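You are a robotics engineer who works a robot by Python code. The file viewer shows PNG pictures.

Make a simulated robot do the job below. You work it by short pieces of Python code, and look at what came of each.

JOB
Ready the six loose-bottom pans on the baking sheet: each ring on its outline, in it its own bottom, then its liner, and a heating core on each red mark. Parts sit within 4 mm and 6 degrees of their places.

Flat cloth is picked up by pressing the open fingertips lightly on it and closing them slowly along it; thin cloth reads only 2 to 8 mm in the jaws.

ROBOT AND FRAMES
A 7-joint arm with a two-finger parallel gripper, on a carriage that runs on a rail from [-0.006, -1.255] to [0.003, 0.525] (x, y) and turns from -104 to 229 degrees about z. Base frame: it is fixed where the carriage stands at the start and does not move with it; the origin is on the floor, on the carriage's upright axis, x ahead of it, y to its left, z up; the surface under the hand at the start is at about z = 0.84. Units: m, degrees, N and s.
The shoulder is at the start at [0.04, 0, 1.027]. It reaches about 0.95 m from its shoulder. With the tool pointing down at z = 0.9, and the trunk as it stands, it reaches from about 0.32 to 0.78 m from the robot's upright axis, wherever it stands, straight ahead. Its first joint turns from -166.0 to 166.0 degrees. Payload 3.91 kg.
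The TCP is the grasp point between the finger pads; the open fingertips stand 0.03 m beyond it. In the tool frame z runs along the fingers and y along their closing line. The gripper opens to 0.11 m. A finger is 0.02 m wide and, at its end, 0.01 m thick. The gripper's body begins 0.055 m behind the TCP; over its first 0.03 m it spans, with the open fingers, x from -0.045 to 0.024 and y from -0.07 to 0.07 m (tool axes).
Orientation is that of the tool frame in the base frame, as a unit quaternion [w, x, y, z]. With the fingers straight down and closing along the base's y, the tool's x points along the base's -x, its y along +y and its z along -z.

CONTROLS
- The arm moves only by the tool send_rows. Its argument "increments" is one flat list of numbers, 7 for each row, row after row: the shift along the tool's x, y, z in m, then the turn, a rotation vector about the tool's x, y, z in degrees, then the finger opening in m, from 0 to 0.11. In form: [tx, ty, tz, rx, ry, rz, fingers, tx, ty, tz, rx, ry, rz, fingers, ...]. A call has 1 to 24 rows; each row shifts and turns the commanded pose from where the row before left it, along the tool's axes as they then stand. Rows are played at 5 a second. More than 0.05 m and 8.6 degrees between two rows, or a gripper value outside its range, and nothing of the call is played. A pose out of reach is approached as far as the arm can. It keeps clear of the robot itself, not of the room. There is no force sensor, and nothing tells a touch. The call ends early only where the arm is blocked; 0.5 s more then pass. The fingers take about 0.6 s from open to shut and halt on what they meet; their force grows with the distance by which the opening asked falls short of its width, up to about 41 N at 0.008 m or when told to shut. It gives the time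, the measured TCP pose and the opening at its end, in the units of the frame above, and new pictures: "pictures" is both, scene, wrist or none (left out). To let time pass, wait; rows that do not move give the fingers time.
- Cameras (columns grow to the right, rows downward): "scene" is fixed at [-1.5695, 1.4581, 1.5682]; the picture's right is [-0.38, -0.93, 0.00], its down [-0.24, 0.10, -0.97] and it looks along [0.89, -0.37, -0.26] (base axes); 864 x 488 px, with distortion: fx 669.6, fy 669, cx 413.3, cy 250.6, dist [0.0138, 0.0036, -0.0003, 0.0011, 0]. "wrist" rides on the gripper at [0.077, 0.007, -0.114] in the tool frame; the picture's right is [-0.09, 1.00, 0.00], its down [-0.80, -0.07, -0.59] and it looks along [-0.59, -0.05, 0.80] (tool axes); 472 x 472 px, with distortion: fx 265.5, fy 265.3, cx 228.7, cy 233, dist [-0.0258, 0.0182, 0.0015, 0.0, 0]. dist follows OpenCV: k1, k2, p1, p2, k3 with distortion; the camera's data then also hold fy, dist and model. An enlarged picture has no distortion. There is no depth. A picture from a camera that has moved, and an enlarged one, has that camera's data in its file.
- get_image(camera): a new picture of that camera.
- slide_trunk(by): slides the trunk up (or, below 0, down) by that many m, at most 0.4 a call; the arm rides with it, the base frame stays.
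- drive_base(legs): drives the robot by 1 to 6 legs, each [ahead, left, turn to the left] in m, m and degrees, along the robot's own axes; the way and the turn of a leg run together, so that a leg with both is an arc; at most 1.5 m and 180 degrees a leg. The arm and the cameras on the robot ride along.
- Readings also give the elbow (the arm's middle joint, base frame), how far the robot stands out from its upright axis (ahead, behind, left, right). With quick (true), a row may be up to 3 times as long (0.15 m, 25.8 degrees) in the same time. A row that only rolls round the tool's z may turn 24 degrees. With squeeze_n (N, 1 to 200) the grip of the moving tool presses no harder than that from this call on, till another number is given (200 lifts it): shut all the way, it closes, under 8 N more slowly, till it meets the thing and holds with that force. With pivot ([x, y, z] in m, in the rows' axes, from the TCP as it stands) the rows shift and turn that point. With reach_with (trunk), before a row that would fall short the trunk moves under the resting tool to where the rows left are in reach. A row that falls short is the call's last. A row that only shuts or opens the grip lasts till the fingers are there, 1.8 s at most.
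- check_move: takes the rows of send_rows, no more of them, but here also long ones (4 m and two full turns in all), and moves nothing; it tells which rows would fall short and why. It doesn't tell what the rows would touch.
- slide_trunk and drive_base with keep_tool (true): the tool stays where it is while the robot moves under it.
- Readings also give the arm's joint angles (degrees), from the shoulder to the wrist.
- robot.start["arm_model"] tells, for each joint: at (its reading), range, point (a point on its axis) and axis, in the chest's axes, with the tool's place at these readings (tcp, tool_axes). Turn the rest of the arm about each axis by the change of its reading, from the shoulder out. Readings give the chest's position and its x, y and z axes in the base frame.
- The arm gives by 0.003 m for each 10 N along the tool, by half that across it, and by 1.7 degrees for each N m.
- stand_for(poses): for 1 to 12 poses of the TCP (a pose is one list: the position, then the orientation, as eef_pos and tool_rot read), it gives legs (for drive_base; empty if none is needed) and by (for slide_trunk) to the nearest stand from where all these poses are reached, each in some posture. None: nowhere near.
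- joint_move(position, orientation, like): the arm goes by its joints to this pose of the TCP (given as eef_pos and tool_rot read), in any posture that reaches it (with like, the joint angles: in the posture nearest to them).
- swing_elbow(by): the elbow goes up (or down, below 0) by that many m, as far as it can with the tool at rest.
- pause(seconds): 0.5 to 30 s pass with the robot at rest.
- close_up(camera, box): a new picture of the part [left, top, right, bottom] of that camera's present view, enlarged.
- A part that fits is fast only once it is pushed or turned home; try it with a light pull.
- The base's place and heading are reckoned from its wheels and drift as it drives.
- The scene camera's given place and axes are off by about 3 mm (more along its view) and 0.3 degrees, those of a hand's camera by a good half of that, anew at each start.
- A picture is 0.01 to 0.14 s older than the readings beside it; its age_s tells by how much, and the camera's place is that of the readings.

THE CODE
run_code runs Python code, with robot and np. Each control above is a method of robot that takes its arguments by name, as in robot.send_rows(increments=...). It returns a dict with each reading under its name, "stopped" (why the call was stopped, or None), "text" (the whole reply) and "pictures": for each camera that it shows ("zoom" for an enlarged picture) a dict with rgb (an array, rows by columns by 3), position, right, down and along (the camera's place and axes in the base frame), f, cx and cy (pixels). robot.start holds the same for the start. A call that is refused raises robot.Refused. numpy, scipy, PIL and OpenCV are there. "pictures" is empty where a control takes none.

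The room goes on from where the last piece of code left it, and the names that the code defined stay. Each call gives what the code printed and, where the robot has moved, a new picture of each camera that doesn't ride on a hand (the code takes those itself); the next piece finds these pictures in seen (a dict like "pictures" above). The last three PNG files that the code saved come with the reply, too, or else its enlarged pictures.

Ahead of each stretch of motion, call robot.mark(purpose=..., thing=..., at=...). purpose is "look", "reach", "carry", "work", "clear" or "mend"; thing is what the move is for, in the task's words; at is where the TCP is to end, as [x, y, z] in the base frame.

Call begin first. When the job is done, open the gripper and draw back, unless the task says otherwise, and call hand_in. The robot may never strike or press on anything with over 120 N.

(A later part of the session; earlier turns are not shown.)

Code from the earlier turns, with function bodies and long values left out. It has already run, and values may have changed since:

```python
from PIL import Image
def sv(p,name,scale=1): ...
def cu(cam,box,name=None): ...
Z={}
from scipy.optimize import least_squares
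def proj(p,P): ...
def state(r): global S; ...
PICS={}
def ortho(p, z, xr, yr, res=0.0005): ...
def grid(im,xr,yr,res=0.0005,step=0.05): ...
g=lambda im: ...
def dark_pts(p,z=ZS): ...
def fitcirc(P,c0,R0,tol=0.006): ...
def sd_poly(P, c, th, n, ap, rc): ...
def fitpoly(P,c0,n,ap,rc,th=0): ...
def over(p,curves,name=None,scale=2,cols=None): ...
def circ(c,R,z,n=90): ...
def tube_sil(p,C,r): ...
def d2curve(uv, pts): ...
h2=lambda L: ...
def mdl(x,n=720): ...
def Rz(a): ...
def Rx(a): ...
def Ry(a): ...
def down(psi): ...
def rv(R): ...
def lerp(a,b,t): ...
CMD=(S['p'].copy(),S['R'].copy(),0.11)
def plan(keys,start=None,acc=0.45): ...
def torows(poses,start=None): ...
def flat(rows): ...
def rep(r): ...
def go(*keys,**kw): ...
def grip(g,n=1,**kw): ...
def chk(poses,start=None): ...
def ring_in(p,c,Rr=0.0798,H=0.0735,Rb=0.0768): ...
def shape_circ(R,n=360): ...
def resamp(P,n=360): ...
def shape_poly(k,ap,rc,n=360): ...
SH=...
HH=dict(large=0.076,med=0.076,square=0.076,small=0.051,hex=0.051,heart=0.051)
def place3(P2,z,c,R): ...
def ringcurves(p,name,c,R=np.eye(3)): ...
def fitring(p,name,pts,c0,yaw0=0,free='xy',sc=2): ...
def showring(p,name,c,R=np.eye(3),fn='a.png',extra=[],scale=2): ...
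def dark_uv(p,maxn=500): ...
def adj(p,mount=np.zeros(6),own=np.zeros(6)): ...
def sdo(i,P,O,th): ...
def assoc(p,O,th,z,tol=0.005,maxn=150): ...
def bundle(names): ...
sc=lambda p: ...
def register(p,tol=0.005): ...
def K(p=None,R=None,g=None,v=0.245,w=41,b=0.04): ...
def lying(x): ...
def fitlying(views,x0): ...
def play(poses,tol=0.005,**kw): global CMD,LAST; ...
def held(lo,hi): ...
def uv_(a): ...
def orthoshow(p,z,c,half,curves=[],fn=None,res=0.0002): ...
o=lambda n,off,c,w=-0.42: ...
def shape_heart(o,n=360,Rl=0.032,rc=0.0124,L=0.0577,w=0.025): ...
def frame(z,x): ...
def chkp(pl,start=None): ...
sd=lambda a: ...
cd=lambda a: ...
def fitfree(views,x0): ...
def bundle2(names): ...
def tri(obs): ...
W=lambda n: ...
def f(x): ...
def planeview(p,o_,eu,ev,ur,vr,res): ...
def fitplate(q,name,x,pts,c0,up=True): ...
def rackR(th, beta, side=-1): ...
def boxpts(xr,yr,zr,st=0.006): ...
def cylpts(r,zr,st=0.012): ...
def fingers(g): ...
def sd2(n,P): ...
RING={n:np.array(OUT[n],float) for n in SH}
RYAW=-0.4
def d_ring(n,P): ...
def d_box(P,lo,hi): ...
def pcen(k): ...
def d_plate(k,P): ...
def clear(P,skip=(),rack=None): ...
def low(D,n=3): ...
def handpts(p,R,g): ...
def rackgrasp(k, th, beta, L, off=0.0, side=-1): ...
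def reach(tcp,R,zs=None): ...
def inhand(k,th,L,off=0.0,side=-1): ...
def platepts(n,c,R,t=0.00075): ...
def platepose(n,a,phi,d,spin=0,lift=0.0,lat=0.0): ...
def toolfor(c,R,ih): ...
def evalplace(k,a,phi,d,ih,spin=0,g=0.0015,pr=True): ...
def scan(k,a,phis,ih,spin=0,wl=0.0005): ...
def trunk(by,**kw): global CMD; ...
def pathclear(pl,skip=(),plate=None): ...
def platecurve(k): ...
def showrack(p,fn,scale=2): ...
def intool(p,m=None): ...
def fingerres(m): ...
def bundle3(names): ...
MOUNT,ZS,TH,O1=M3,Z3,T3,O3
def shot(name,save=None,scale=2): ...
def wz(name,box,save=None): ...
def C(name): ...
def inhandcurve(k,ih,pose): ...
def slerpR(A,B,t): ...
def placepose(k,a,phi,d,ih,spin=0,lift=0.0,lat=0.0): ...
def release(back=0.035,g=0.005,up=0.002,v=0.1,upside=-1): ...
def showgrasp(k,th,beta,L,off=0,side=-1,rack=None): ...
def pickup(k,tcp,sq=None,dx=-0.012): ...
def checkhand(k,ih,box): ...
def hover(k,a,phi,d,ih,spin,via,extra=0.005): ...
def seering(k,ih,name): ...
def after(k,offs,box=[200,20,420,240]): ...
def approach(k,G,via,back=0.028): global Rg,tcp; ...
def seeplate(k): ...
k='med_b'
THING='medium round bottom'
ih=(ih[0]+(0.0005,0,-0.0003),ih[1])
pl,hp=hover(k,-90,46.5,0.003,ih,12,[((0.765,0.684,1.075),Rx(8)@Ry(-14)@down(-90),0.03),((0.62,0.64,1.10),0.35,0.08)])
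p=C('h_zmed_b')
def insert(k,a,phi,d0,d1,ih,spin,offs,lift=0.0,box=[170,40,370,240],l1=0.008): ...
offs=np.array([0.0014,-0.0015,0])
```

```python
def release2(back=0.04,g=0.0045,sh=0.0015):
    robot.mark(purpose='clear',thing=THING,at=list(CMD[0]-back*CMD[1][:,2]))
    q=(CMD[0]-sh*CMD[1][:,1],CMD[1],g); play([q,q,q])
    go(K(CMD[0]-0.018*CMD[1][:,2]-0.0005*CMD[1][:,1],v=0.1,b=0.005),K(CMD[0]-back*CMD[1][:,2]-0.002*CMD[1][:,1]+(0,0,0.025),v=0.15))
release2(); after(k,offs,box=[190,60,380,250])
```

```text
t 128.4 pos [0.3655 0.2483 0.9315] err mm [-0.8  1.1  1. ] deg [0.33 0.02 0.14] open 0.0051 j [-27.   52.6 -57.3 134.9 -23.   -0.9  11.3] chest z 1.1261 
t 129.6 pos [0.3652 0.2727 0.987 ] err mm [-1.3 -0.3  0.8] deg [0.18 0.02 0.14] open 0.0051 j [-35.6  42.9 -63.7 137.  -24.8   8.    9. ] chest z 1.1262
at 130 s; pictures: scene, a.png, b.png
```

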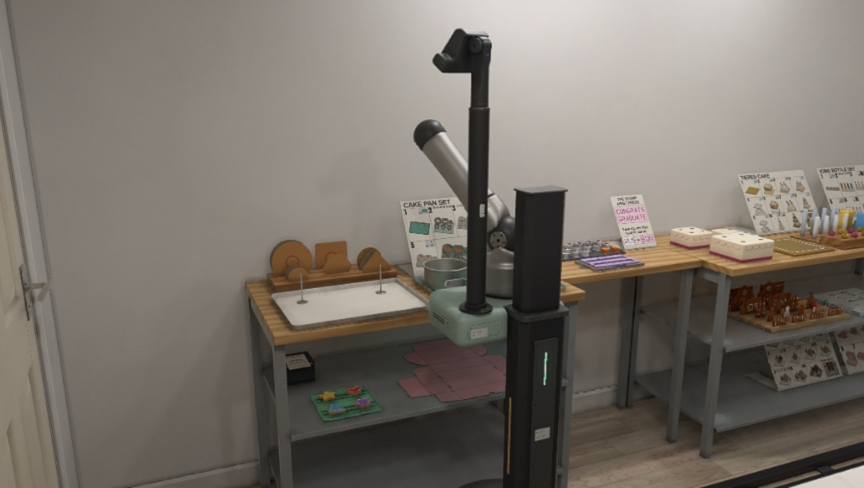

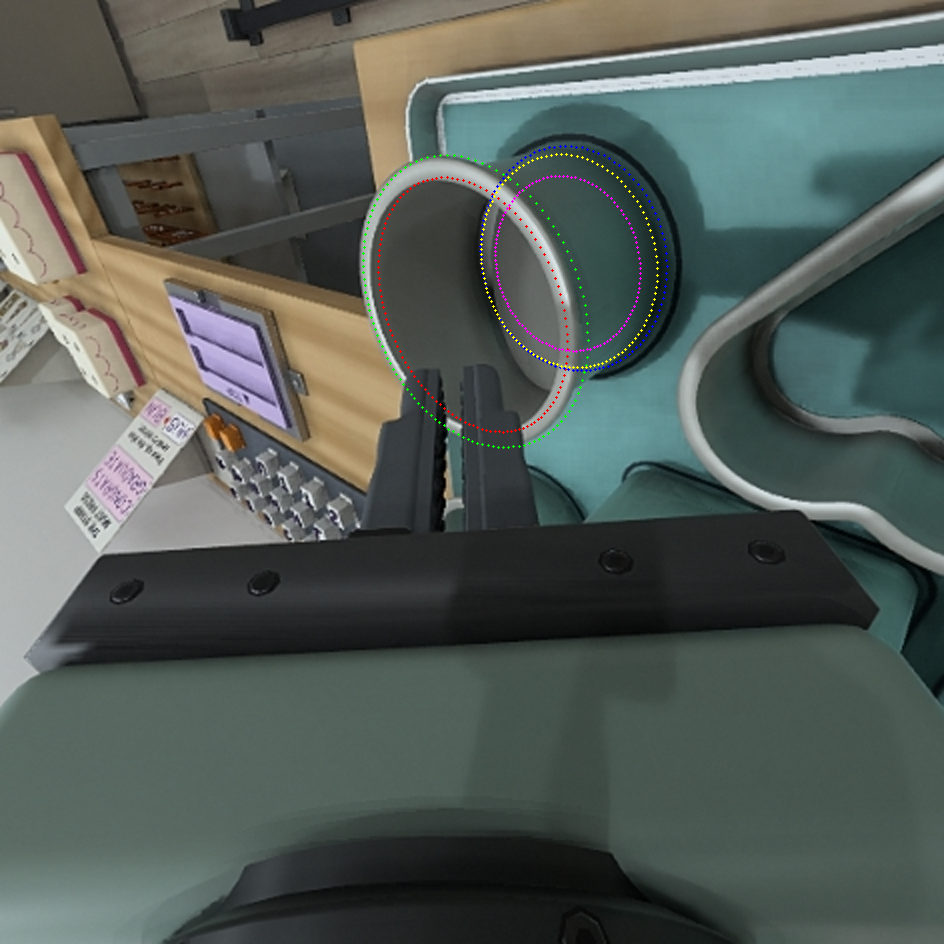

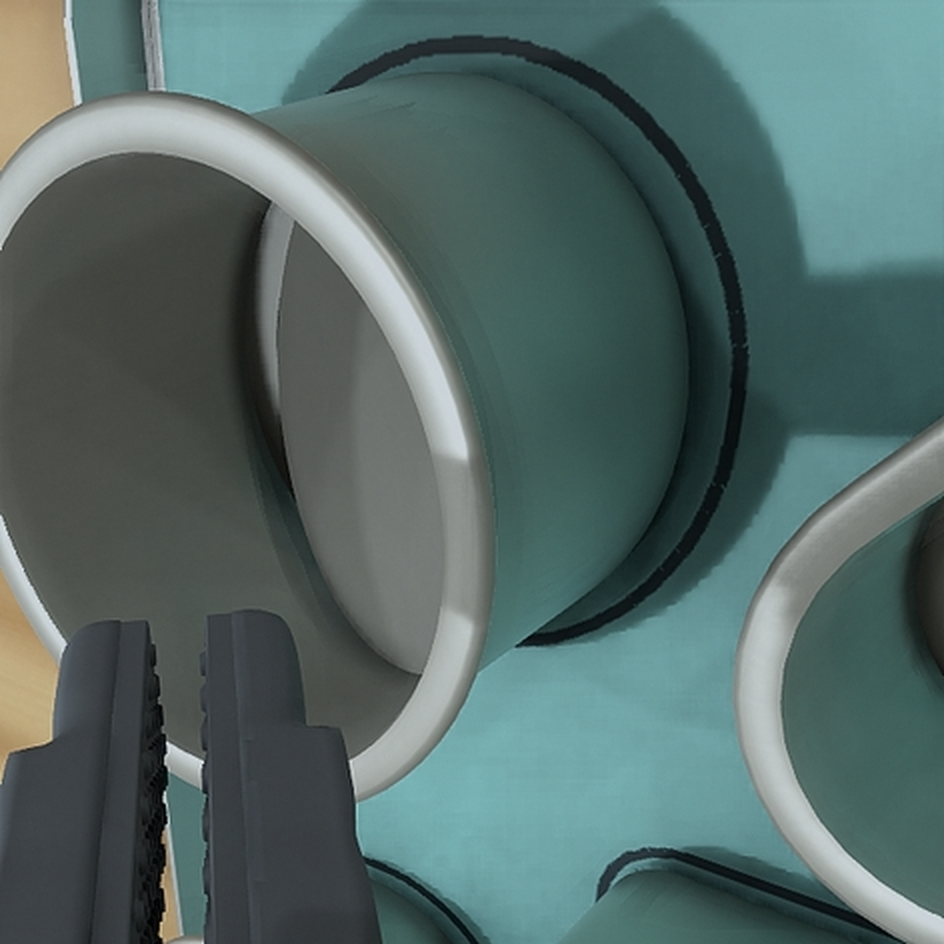

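```python
p=C('r_zmed_b')
c,R=fitring(p,'med',dict(ro=[(10,165),(130,91),(260,115),(380,215),(460,360),(496,520),(475,690),(400,780)],bo=[(440,72),(540,98),(630,178),(688,350),(660,505),(590,590)]),(*RING['med'],ZS),free='xyz')
print('ring - nominal',c-np.r_[RING['med'],ZS])
pts=h2([(293,225),(280,280),(277,340),(285,440),(310,560),(360,640),(420,675)])
def platefit(u):
    a,phi,d=u[:3]; Rr=Rz(a)@Ry(phi); P=platepts('med',np.zeros(3),Rr); return np.r_[c[:2]+d*1e-3*uv_(a),c[2]+0.0005-P[:,2].min()],Rr
def f(u):
    cc,Rr=platefit(u); return d2curve(proj(p,place3(SH['med'](-0.0015),0.0009,cc,Rr)),pts)
s=least_squares(f,[-90,30,-5],diff_step=1e-3); print(s.x,s.fun.round(1)); cc,Rr=platefit(s.x)
P=platepts('med',cc,Rr); print('lowest radial',np.linalg.norm(P[np.argmin(P[:,2]),:2]-c[:2]),'max radial',np.linalg.norm(P[:,:2]-c[:2],axis=1).max(),'top',P[np.argmax(P[:,2])])
showring(p,'med',c,fn='a.png',extra=[place3(SH['med'](-0.0015),0.0009,cc,Rr)[::3]])
sv(wz('r_z2med_b',[230,85,295,150]),'b.png',2)
orthoshow(p,ZS,RING['med'],0.07,[o('med',0.0013,c),o('med',0.005,RING['med'])],'c.png');
```

```text
med fit [0.3664 0.2079 0.8414 0.     0.     0.    ] res [-0.2 -2.4 -3.1 -2.3 -0.   0.  -3.2 -1.9  1.1  2.2  1.7  2.4  1.1 -0.1]
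ring - nominal [ 0.0022 -0.0046 -0.001 ]
[-97.7366  25.9385  -4.4554] [ 0.2 -0.6  0.3  1.4 -1.4  0.2  0.6]
lowest radial 0.039730152235880785 max radial 0.05069361516841587 top [0.3729 0.2561 0.8866]
at 130 s; pictures: a.png, b.png, c.png
```

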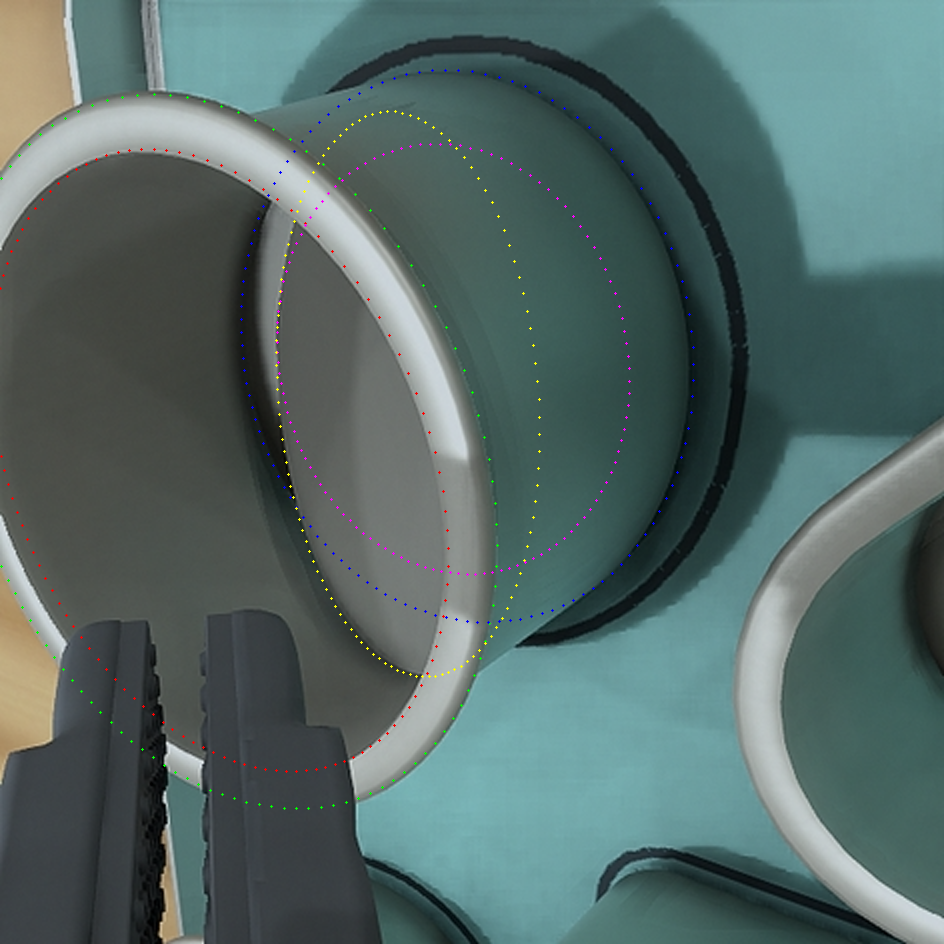

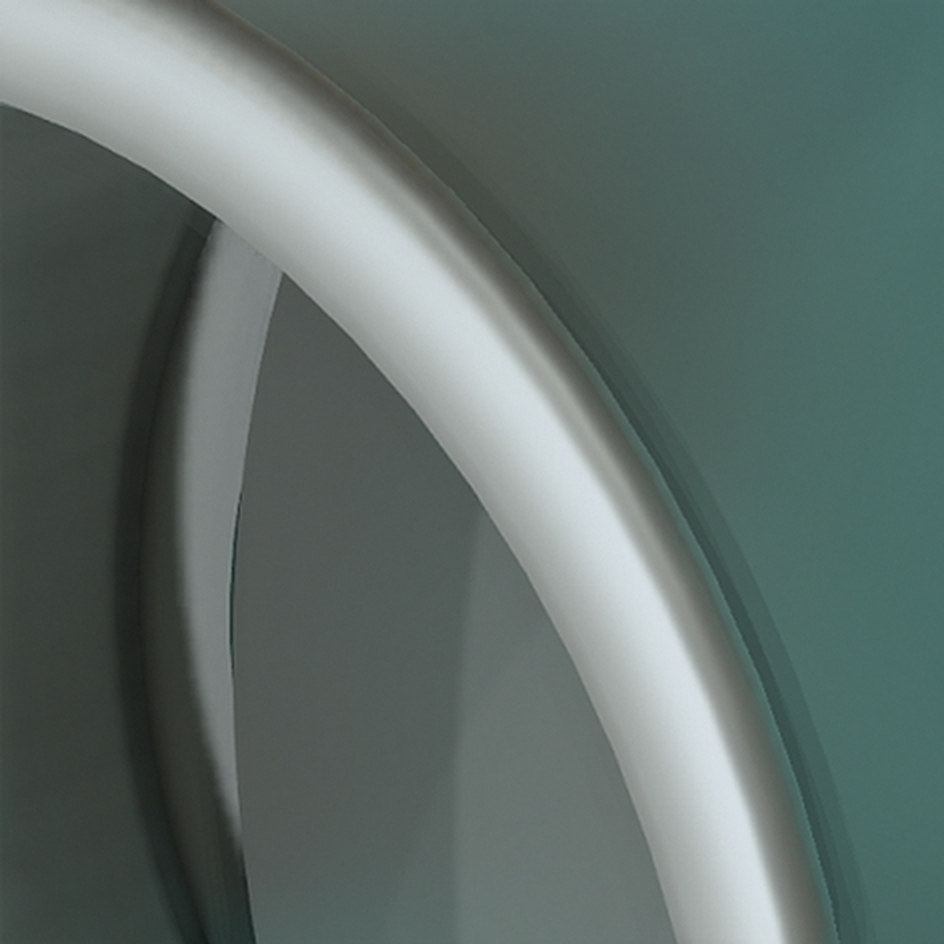

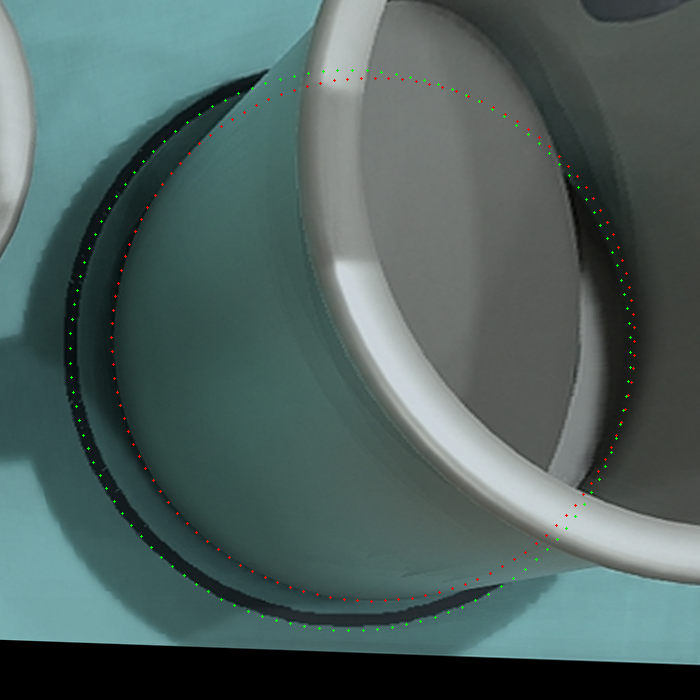

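```python
cm=c.copy(); plate_c,plate_R=cc,Rr
pp=np.array([0.3675,0.2412])
robot.mark(purpose='mend',thing='medium round bottom',at=[*pp,0.909])
pl=plan([K((*pp,0.975),down(0),0.0,b=0.02),K((*pp,0.945),v=0.08)]); print(pathclear(pl)); assert 'every row' in chkp(pl)
play(pl)
shot('m_med'); p=C('m_med'); showring(p,'med',cm,fn='a.png',extra=[place3(SH['med'](-0.0015),0.0009,plate_c,plate_R)[::3]])
orthoshow(p,ZS+0.074,cm,0.07,[o('med',0.0076,cm),o('med',0.0008,cm)],'b.png');
```

```text
ring_med 9.5 ring_heart 48.1 table 53.0 ring_square 78.0 ring_small 120.0
8 rows: every row is in reach
t 131.5 pos [0.3673 0.2405 0.9456] err mm [-0.2 -0.7  0.6] deg [0.   0.23 0.11] open 0.0 j [ 35.3  28.9  -6.8 120.9   6.5  30.5 -46.9] chest z 1.1269
at 132 s; pictures: scene, a.png, b.png
```

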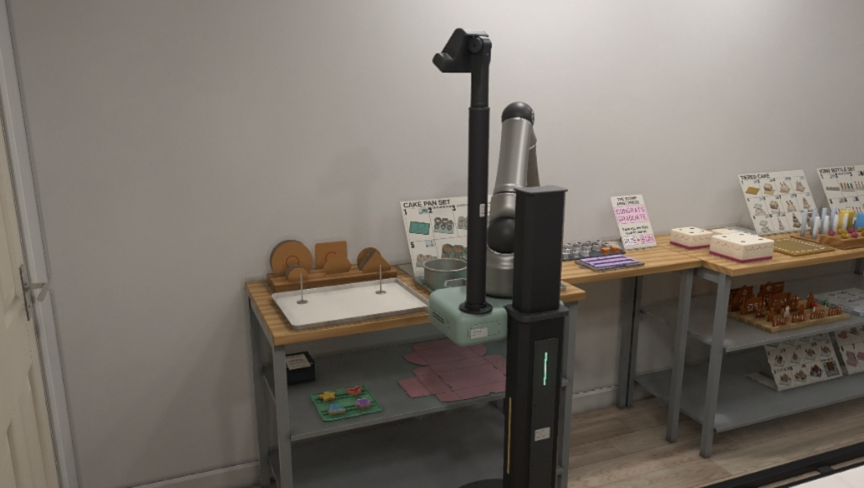

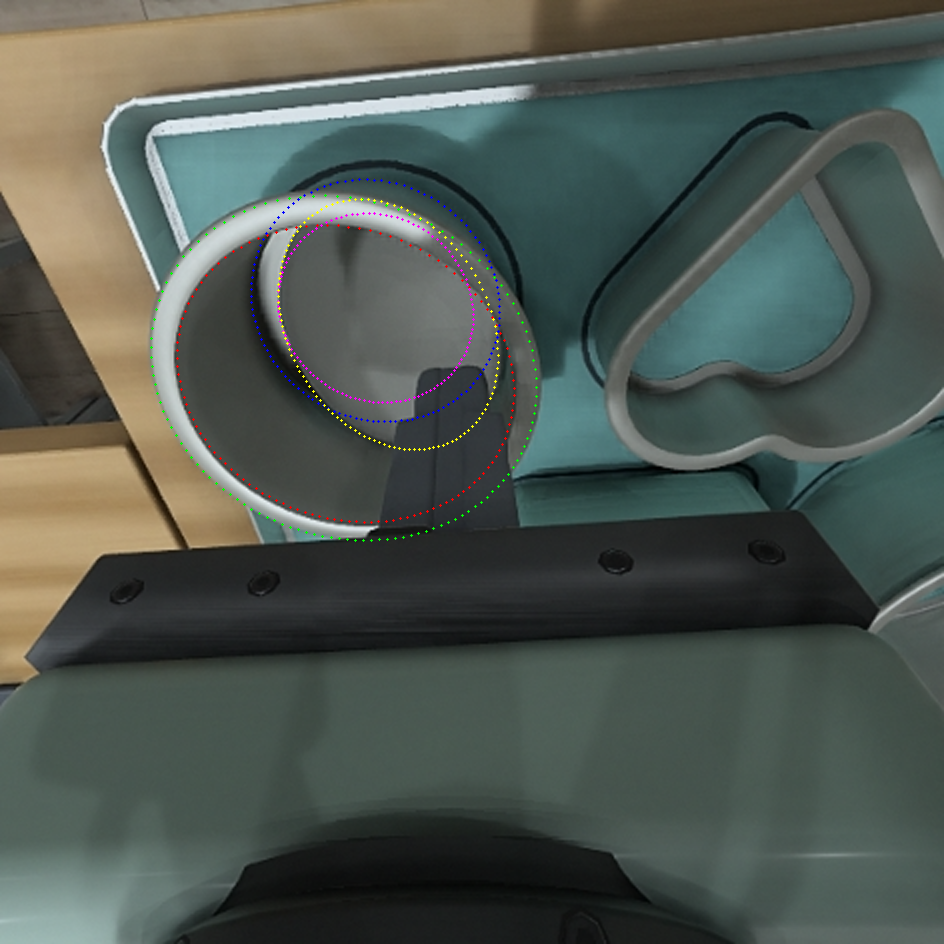

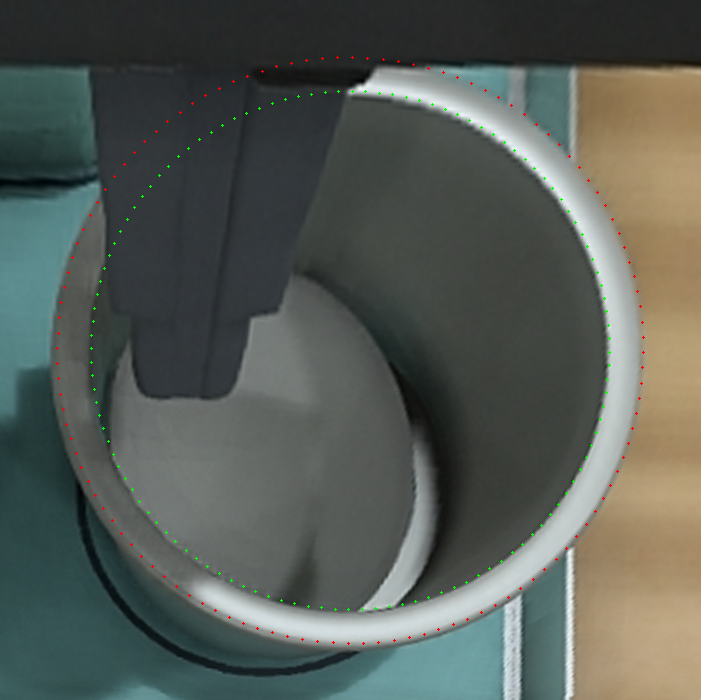

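```python
go(K((*pp,0.918),v=0.06,b=0.002),K((*pp,0.909),v=0.015),tol=0.008)
shot('m_med2'); p=C('m_med2'); showring(p,'med',cm,fn='a.png',extra=[place3(SH['med'](-0.0015),0.0009,plate_c,plate_R)[::3]])
sv(wz('m_med2z',[80,80,280,280]),'b.png',2)
```

```text
t 133.2 pos [0.3677 0.2421 0.9114] err mm [0.2 0.9 2.4] deg [0.23 0.   0.  ] open 0.0 j [ 36.4  33.2  -5.5 121.    7.4  26.2 -47.7] chest z 1.127
at 133 s; pictures: scene, a.png, b.png
```

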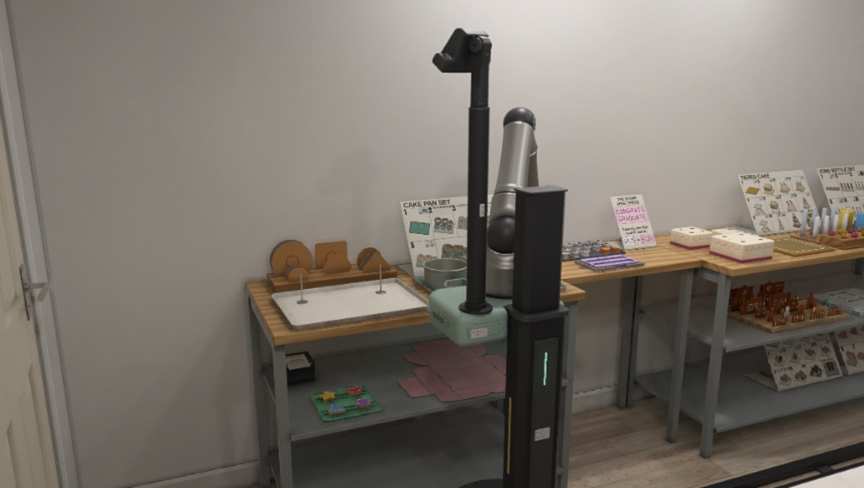

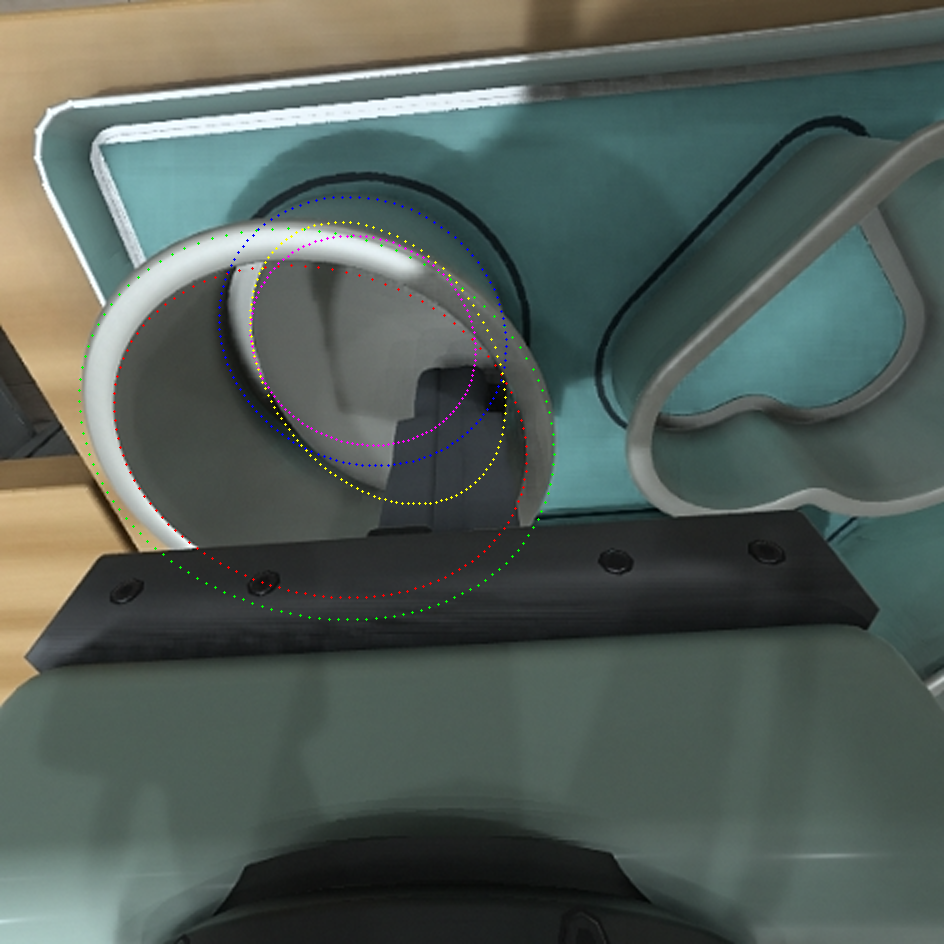

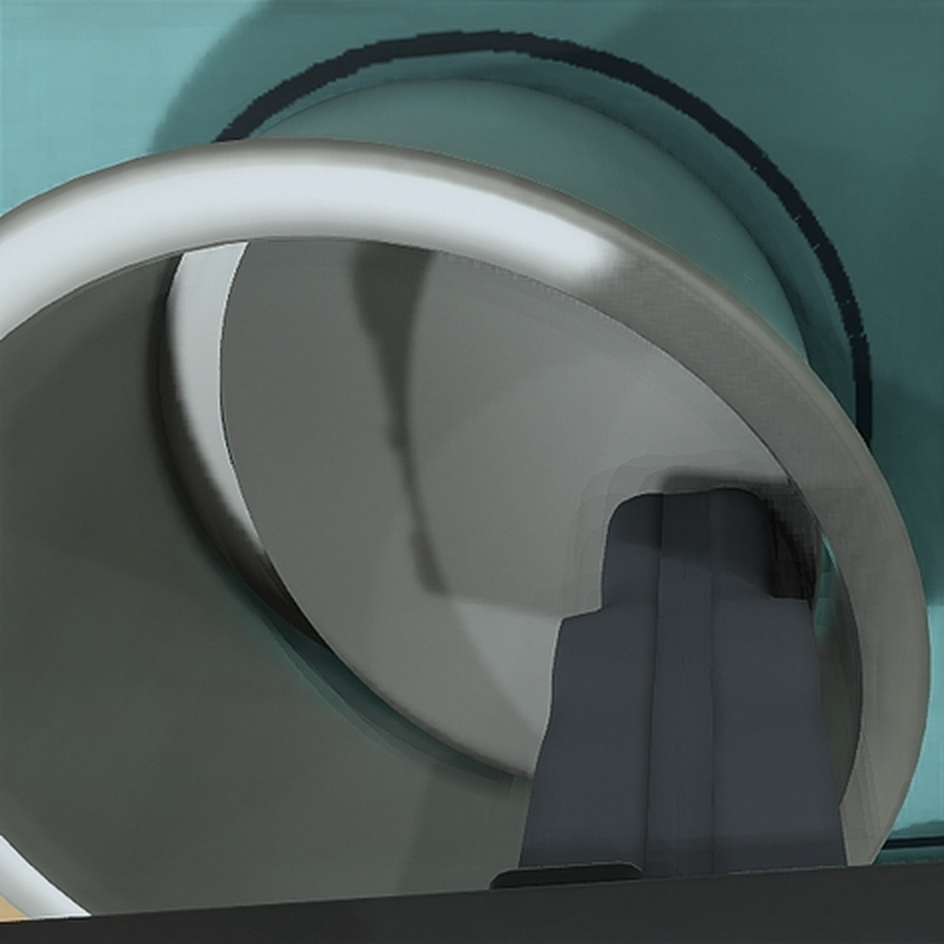

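```python
go(K((pp[0]-0.0003,pp[1]+0.0035,0.906),v=0.012),tol=0.009)
shot('m_med3'); p=C('m_med3'); showring(p,'med',cm,fn='a.png',extra=[place3(SH['med'](-0.0015),0.0009,plate_c,plate_R)[::3]])
sv(wz('m_med3z',[80,80,280,280]),'b.png',2)
```

```text
t 133.9 pos [0.3669 0.242  0.9115] err mm [-0.3 -2.7  5.5] deg [-0.11 -0.11  0.  ] open 0.0 j [ 36.1  33.3  -5.7 121.3   7.3  25.5 -47.4] chest z 1.1271
at 134 s; pictures: scene, a.png, b.png
```

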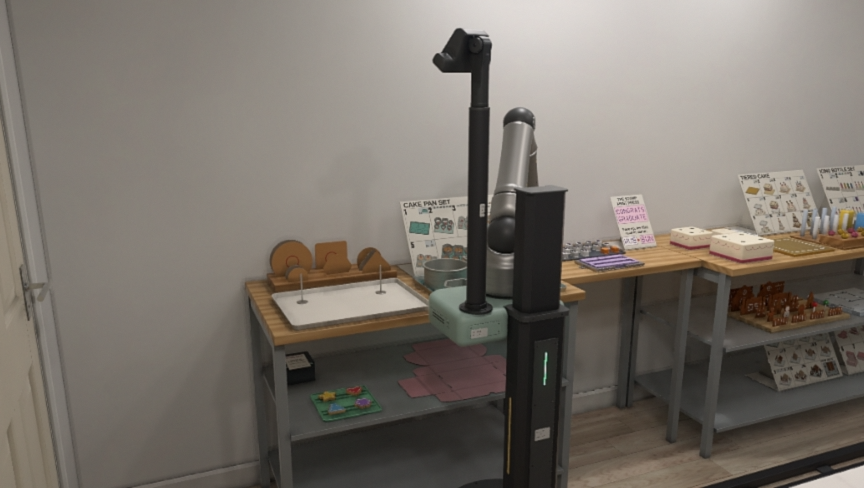

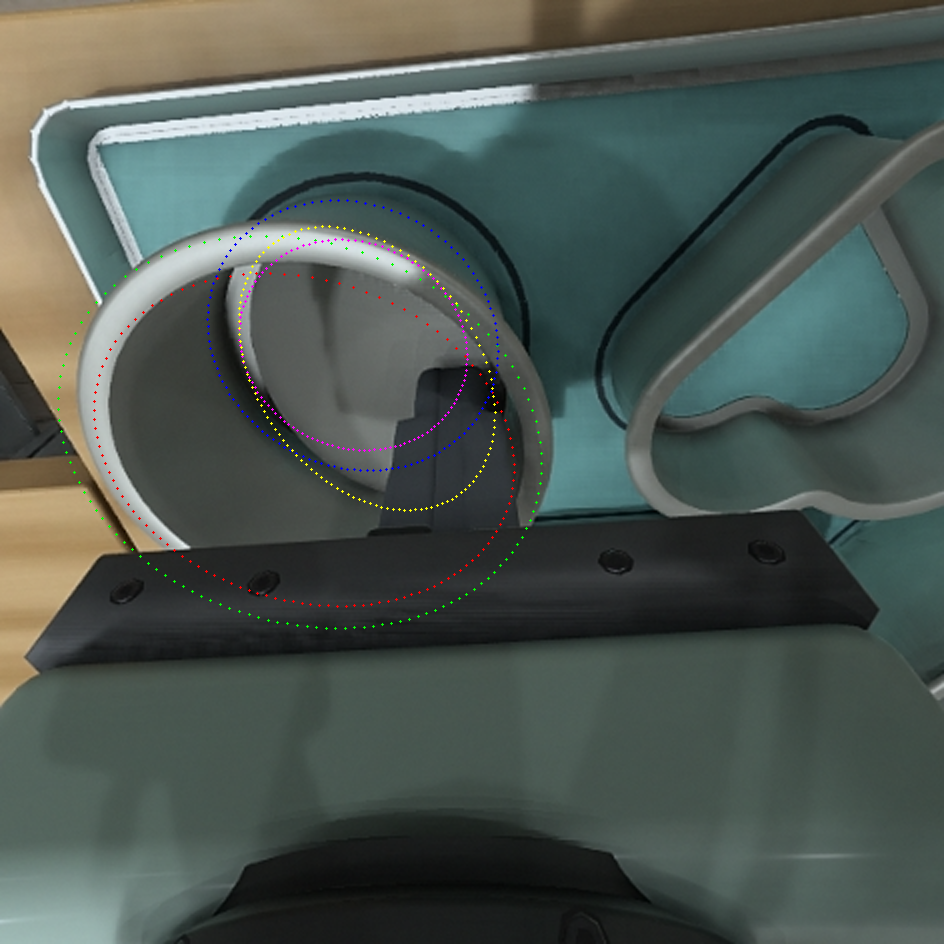

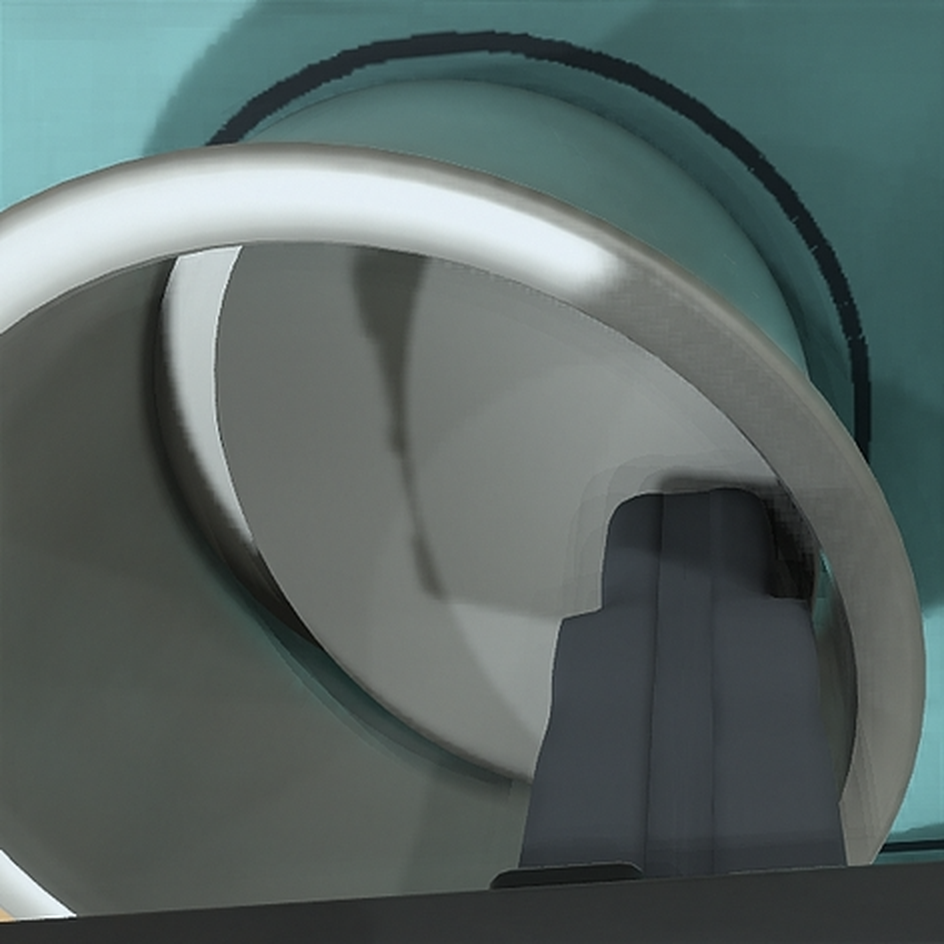

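```python
go(K((CMD[0][0],CMD[0][1]+0.0005,0.9005),v=0.012),tol=0.014)
shot('m_med4'); p=adj(PICS['m_med4'],MOUNT); showring(p,'med',cm,fn='a.png',extra=[place3(SH['med'](-0.0015),0.0009,plate_c,plate_R)[::3]])
sv(wz('m_med4z',[80,80,280,280]),'b.png',2)
```

```text
t 134.7 pos [0.3676 0.2418 0.9107] err mm [ 0.4 -3.4 10.2] deg [-0.11 -0.11  0.  ] open 0.0 j [ 36.1  33.5  -5.6 121.3   7.4  25.3 -47.3] chest z 1.1272
at 135 s; pictures: scene, a.png, b.png
```

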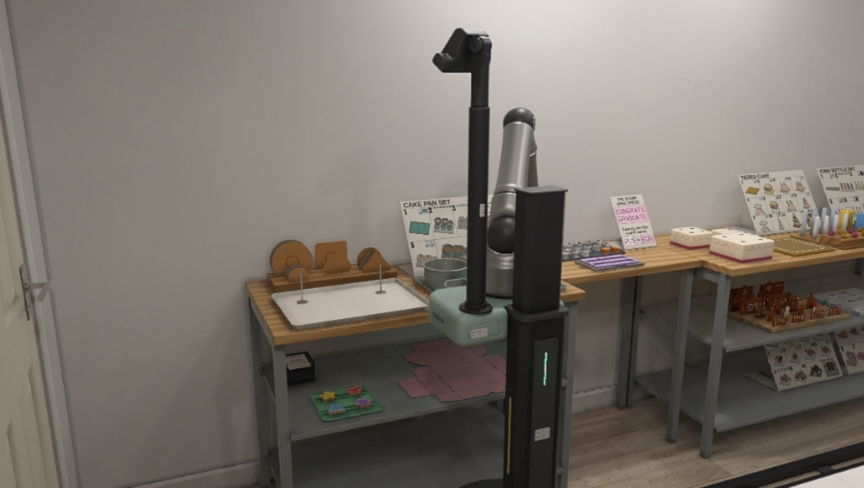

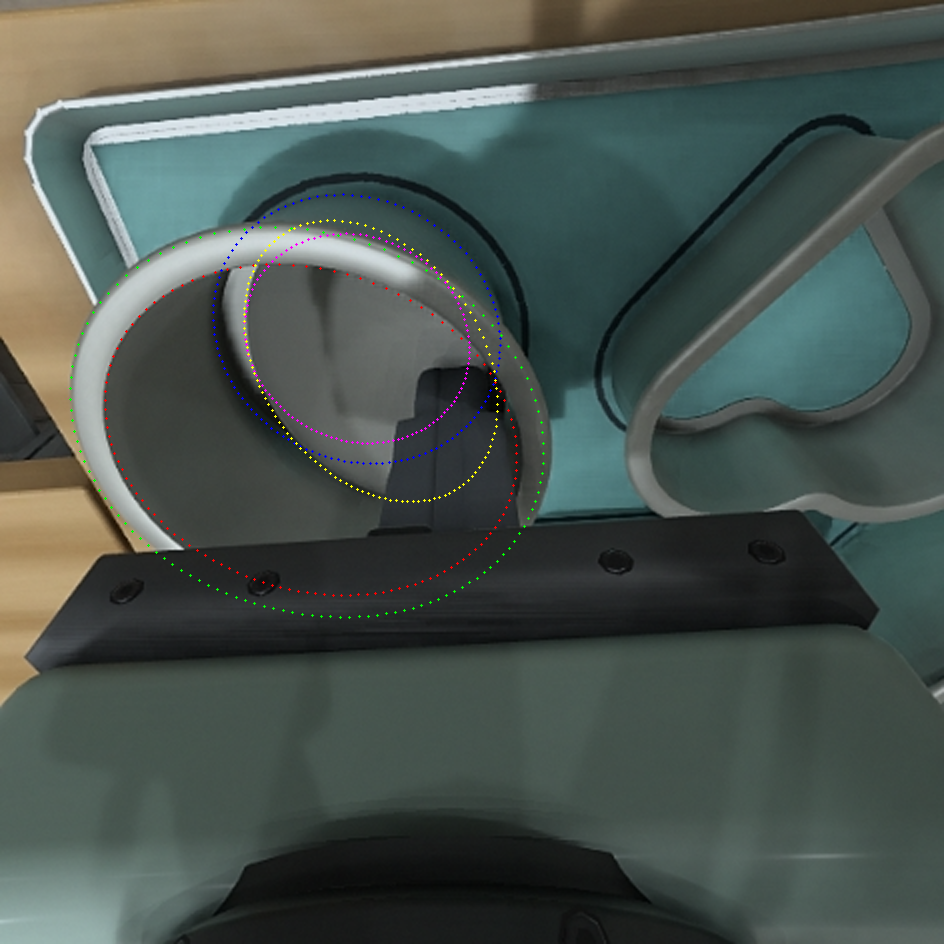

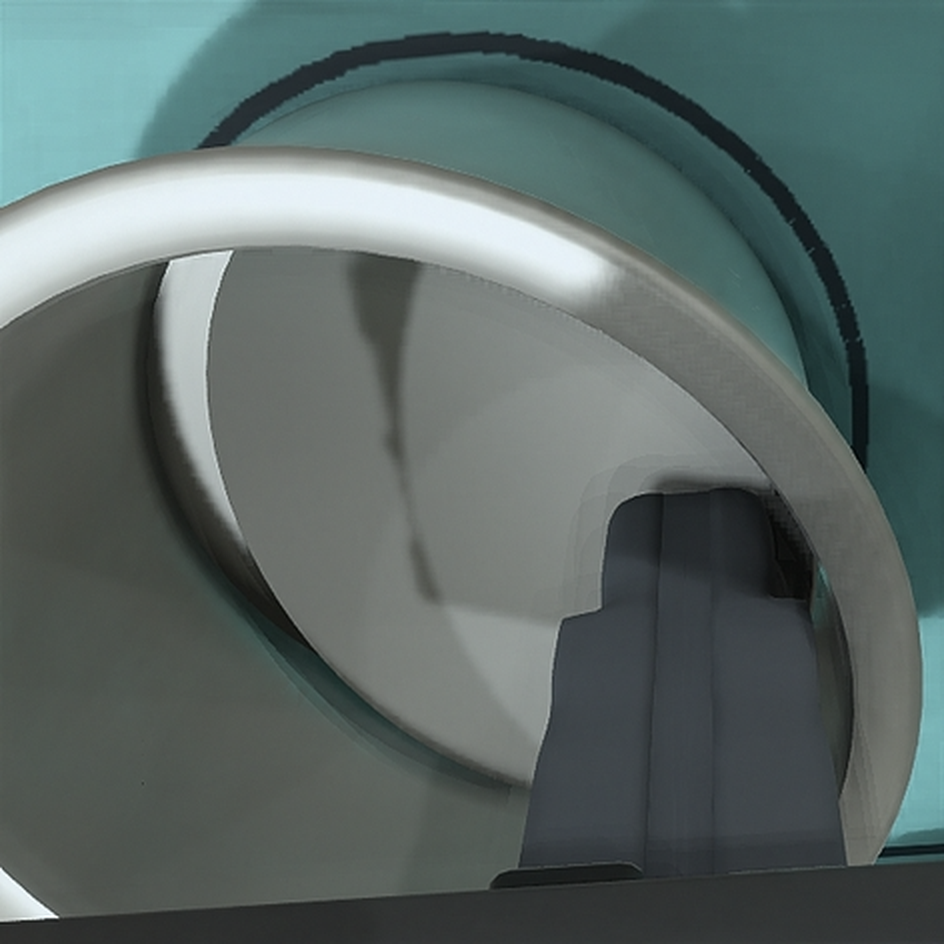

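```python
sv(wz('m_med4z2',[100,125,170,195]),'a.png',2)
ims=[]
for n in ('m_med2z','m_med3z','m_med4z'):
    ims.append(np.array(Image.fromarray(PICS[n]['rgb']).crop((65,115,165,315)).resize((400,800),Image.LANCZOS)))
Image.fromarray(np.concatenate(ims,1)).save('b.png')
```

```text
at 135 s; pictures: a.png, b.png
```

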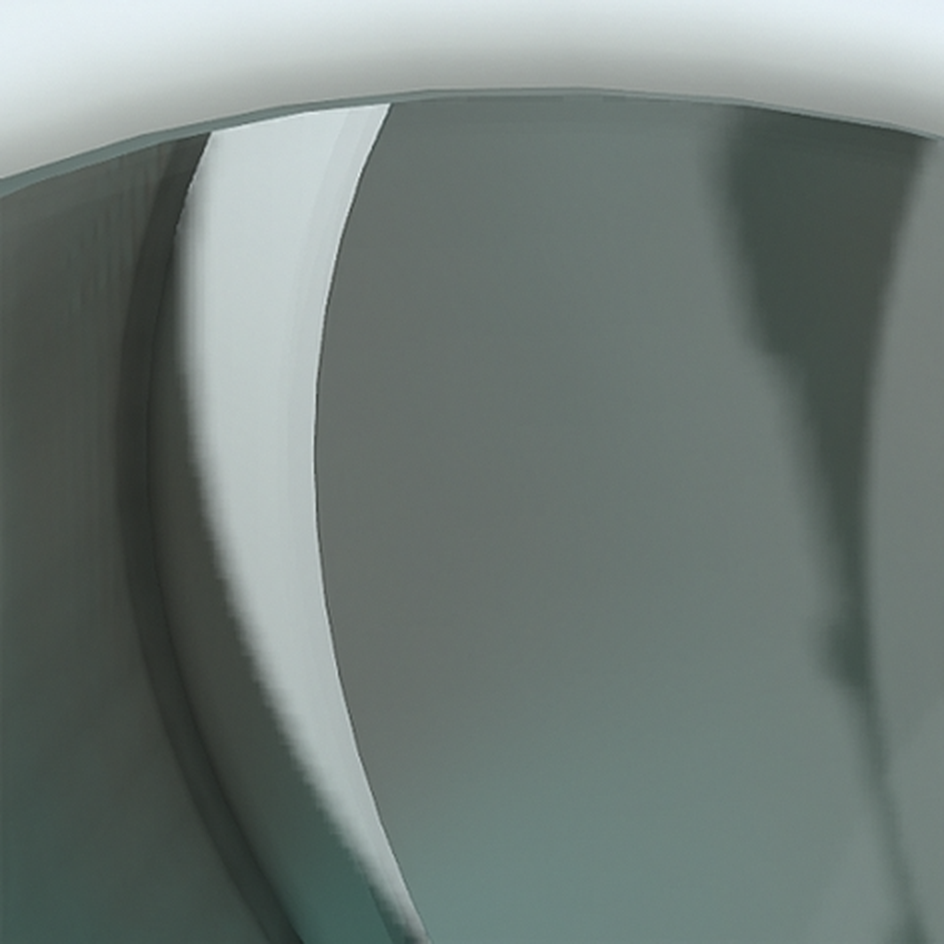

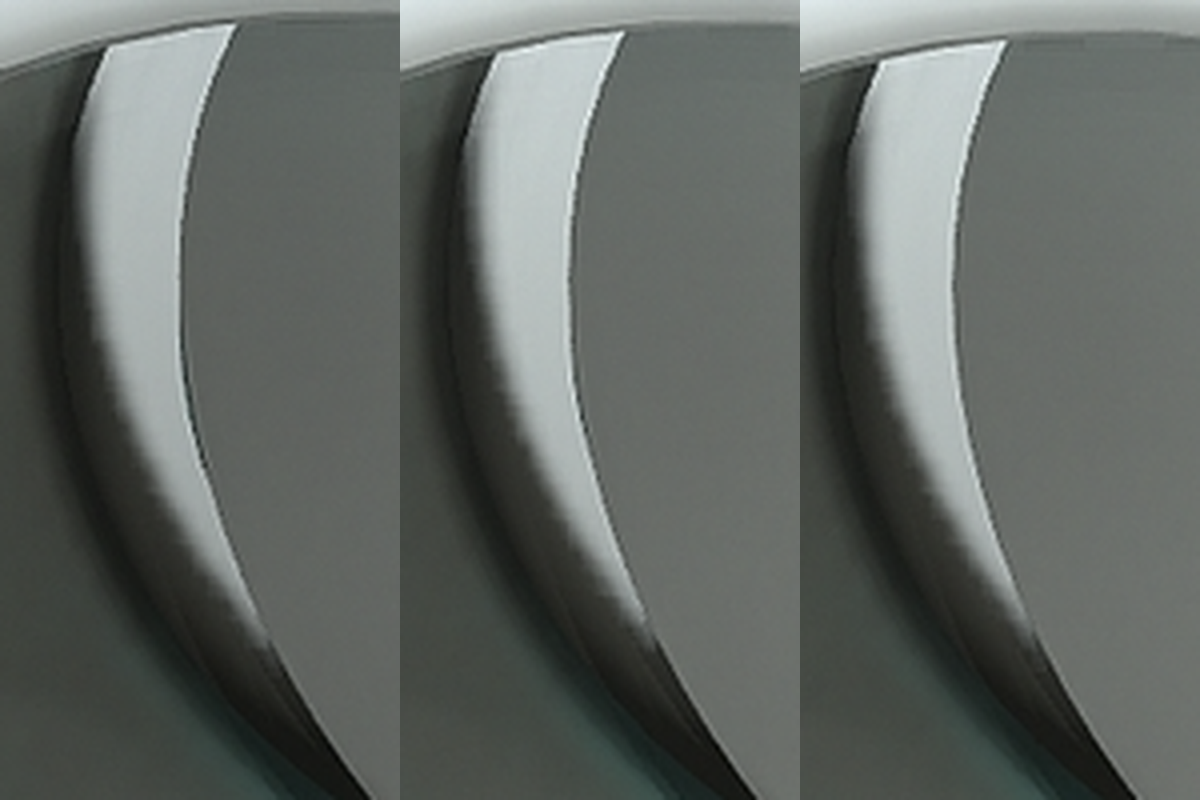

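```python
pin=cm[:2]+0.0542*uv_(82)+(0,0.0008)
robot.mark(purpose='mend',thing='medium round bottom',at=[*pin,0.9245])
go(K((0.367,0.2415,0.912),v=0.04,b=0.003),K((0.367,0.2412,0.958),g=0.0,v=0.12,b=0.006),K((*pin,0.96),down(-8),0.024,v=0.1))
shot('m_med5'); p=C('m_med5'); showring(p,'med',cm,fn='a.png',extra=[place3(SH['med'](-0.0015),0.0009,plate_c,plate_R)[::3]])
orthoshow(p,ZS+0.074,cm,0.07,[o('med',0.0076,cm),o('med',0.0008,cm)],'b.png')
print(low(clear(handpts(np.r_[pin,0.9245],down(-8),0.024),('ring_med',))))
```

```text
t 136.3 pos [0.3743 0.2627 0.9612] err mm [0.4 0.4 1.2] deg [-0.24 -0.1   0.09] open 0.0239 j [ 30.6  26.   -8.9 122.5   7.4  31.8 -37. ] chest z 1.127 
ring_heart 9.5 table 32.5 ring_square 66.7
at 136 s; pictures: scene, a.png, b.png
```

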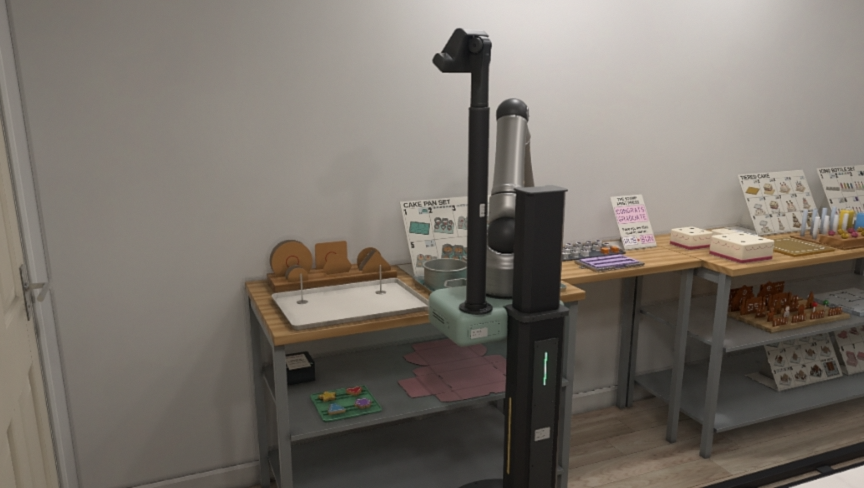

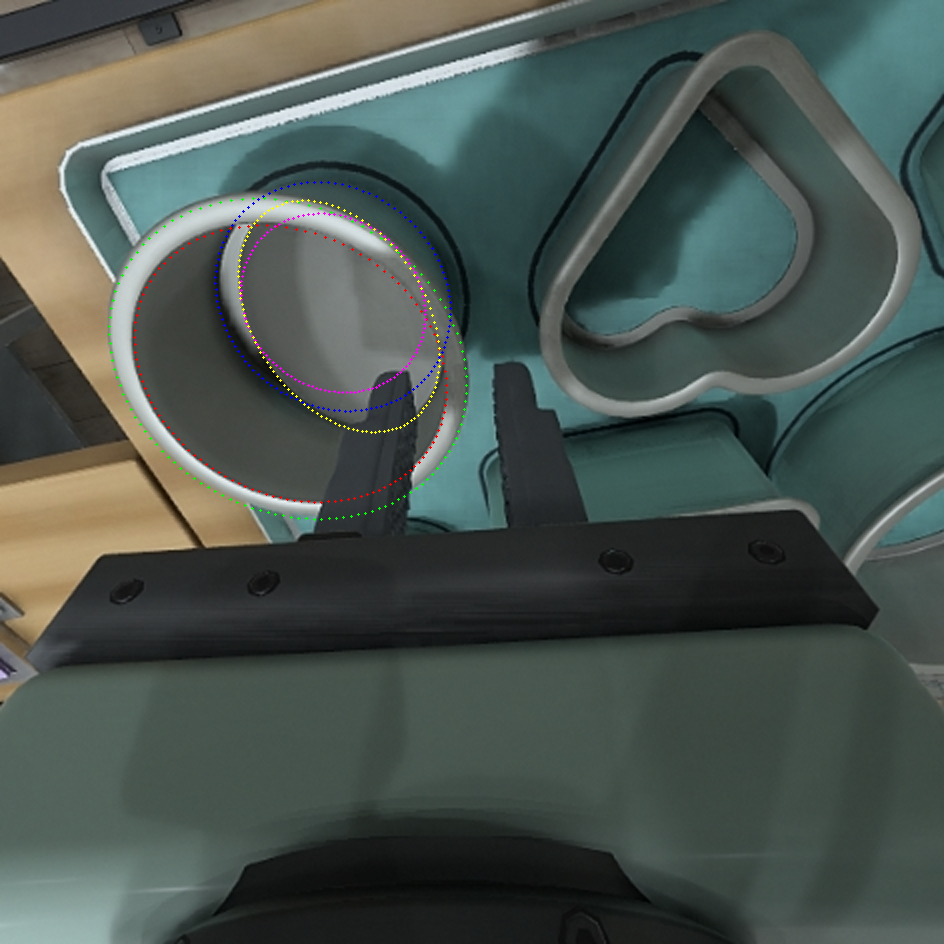

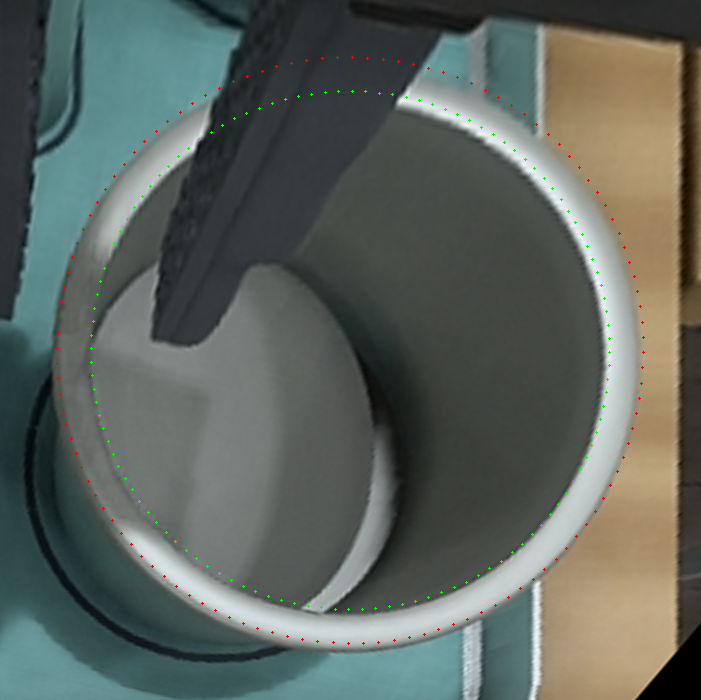

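```python
pin2=pin+(-0.001,0)
go(K((*pin2,0.9238),v=0.07))
grip(0.0); held(0.005,0.012); shot('m_g')
hov=np.array([0.6946,0.750,1.048])
robot.mark(purpose='mend',thing='medium round bottom',at=[0.6946,0.75,1.005])
pl=plan([K((*pin2,1.04),b=0.04),K((0.56,0.66,1.07),down(-2),b=0.1),K(hov+(-0.02,0,0.012),down(0),b=0.02),K(hov,v=0.1)])
print(pathclear(pl,('ring_med',))); assert 'every row' in chkp(pl)
play(pl); held(0.005,0.012)
shot('m_h'); p=C('m_h'); c0=CMD[0]+(0,-0.0545,-0.082)
showring(p,'med',c0,fn='a.png',extra=[platecurve('heart_l')[::3],platecurve('heart_b')[::3]])
Z['m_h']=cu('scene',[335,195,415,285]); showring(sc(Z['m_h']),'med',c0,fn='b.png',extra=[platecurve('heart_l')[::3],platecurve('heart_b')[::3]],scale=1.6)
```

```text
t 137.2 pos [0.3718 0.2625 0.9238] err mm [-1.1  0.2  0. ] deg [-0.01 -0.11  0.32] open 0.0239 j [ 32.   30.8  -7.5 123.    8.6  26.6 -38.3] chest z 1.127 
t 137.7 pos [0.3717 0.2625 0.9242] err mm [-1.2  0.2  0.4] deg [-0.35 -0.09 -0.38] open 0.0082 j [ 31.6  30.8  -7.9 123.    8.6  26.5 -37.7] chest z 1.127 
ring_heart 26.9 table 46.4 ring_square 69.3 heart_b 82.8 heart_l 82.9
17 rows: every row is in reach
t 141.6 pos [0.6937 0.7495 1.049 ] err mm [-0.9 -0.5  1. ] deg [ 0.46 -0.11  0.  ] open 0.0082 j [-18.1  54.6   2.   51.2  -1.3  74.   19.7] chest z 1.1265
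at 142 s; pictures: scene, a.png, b.png
```

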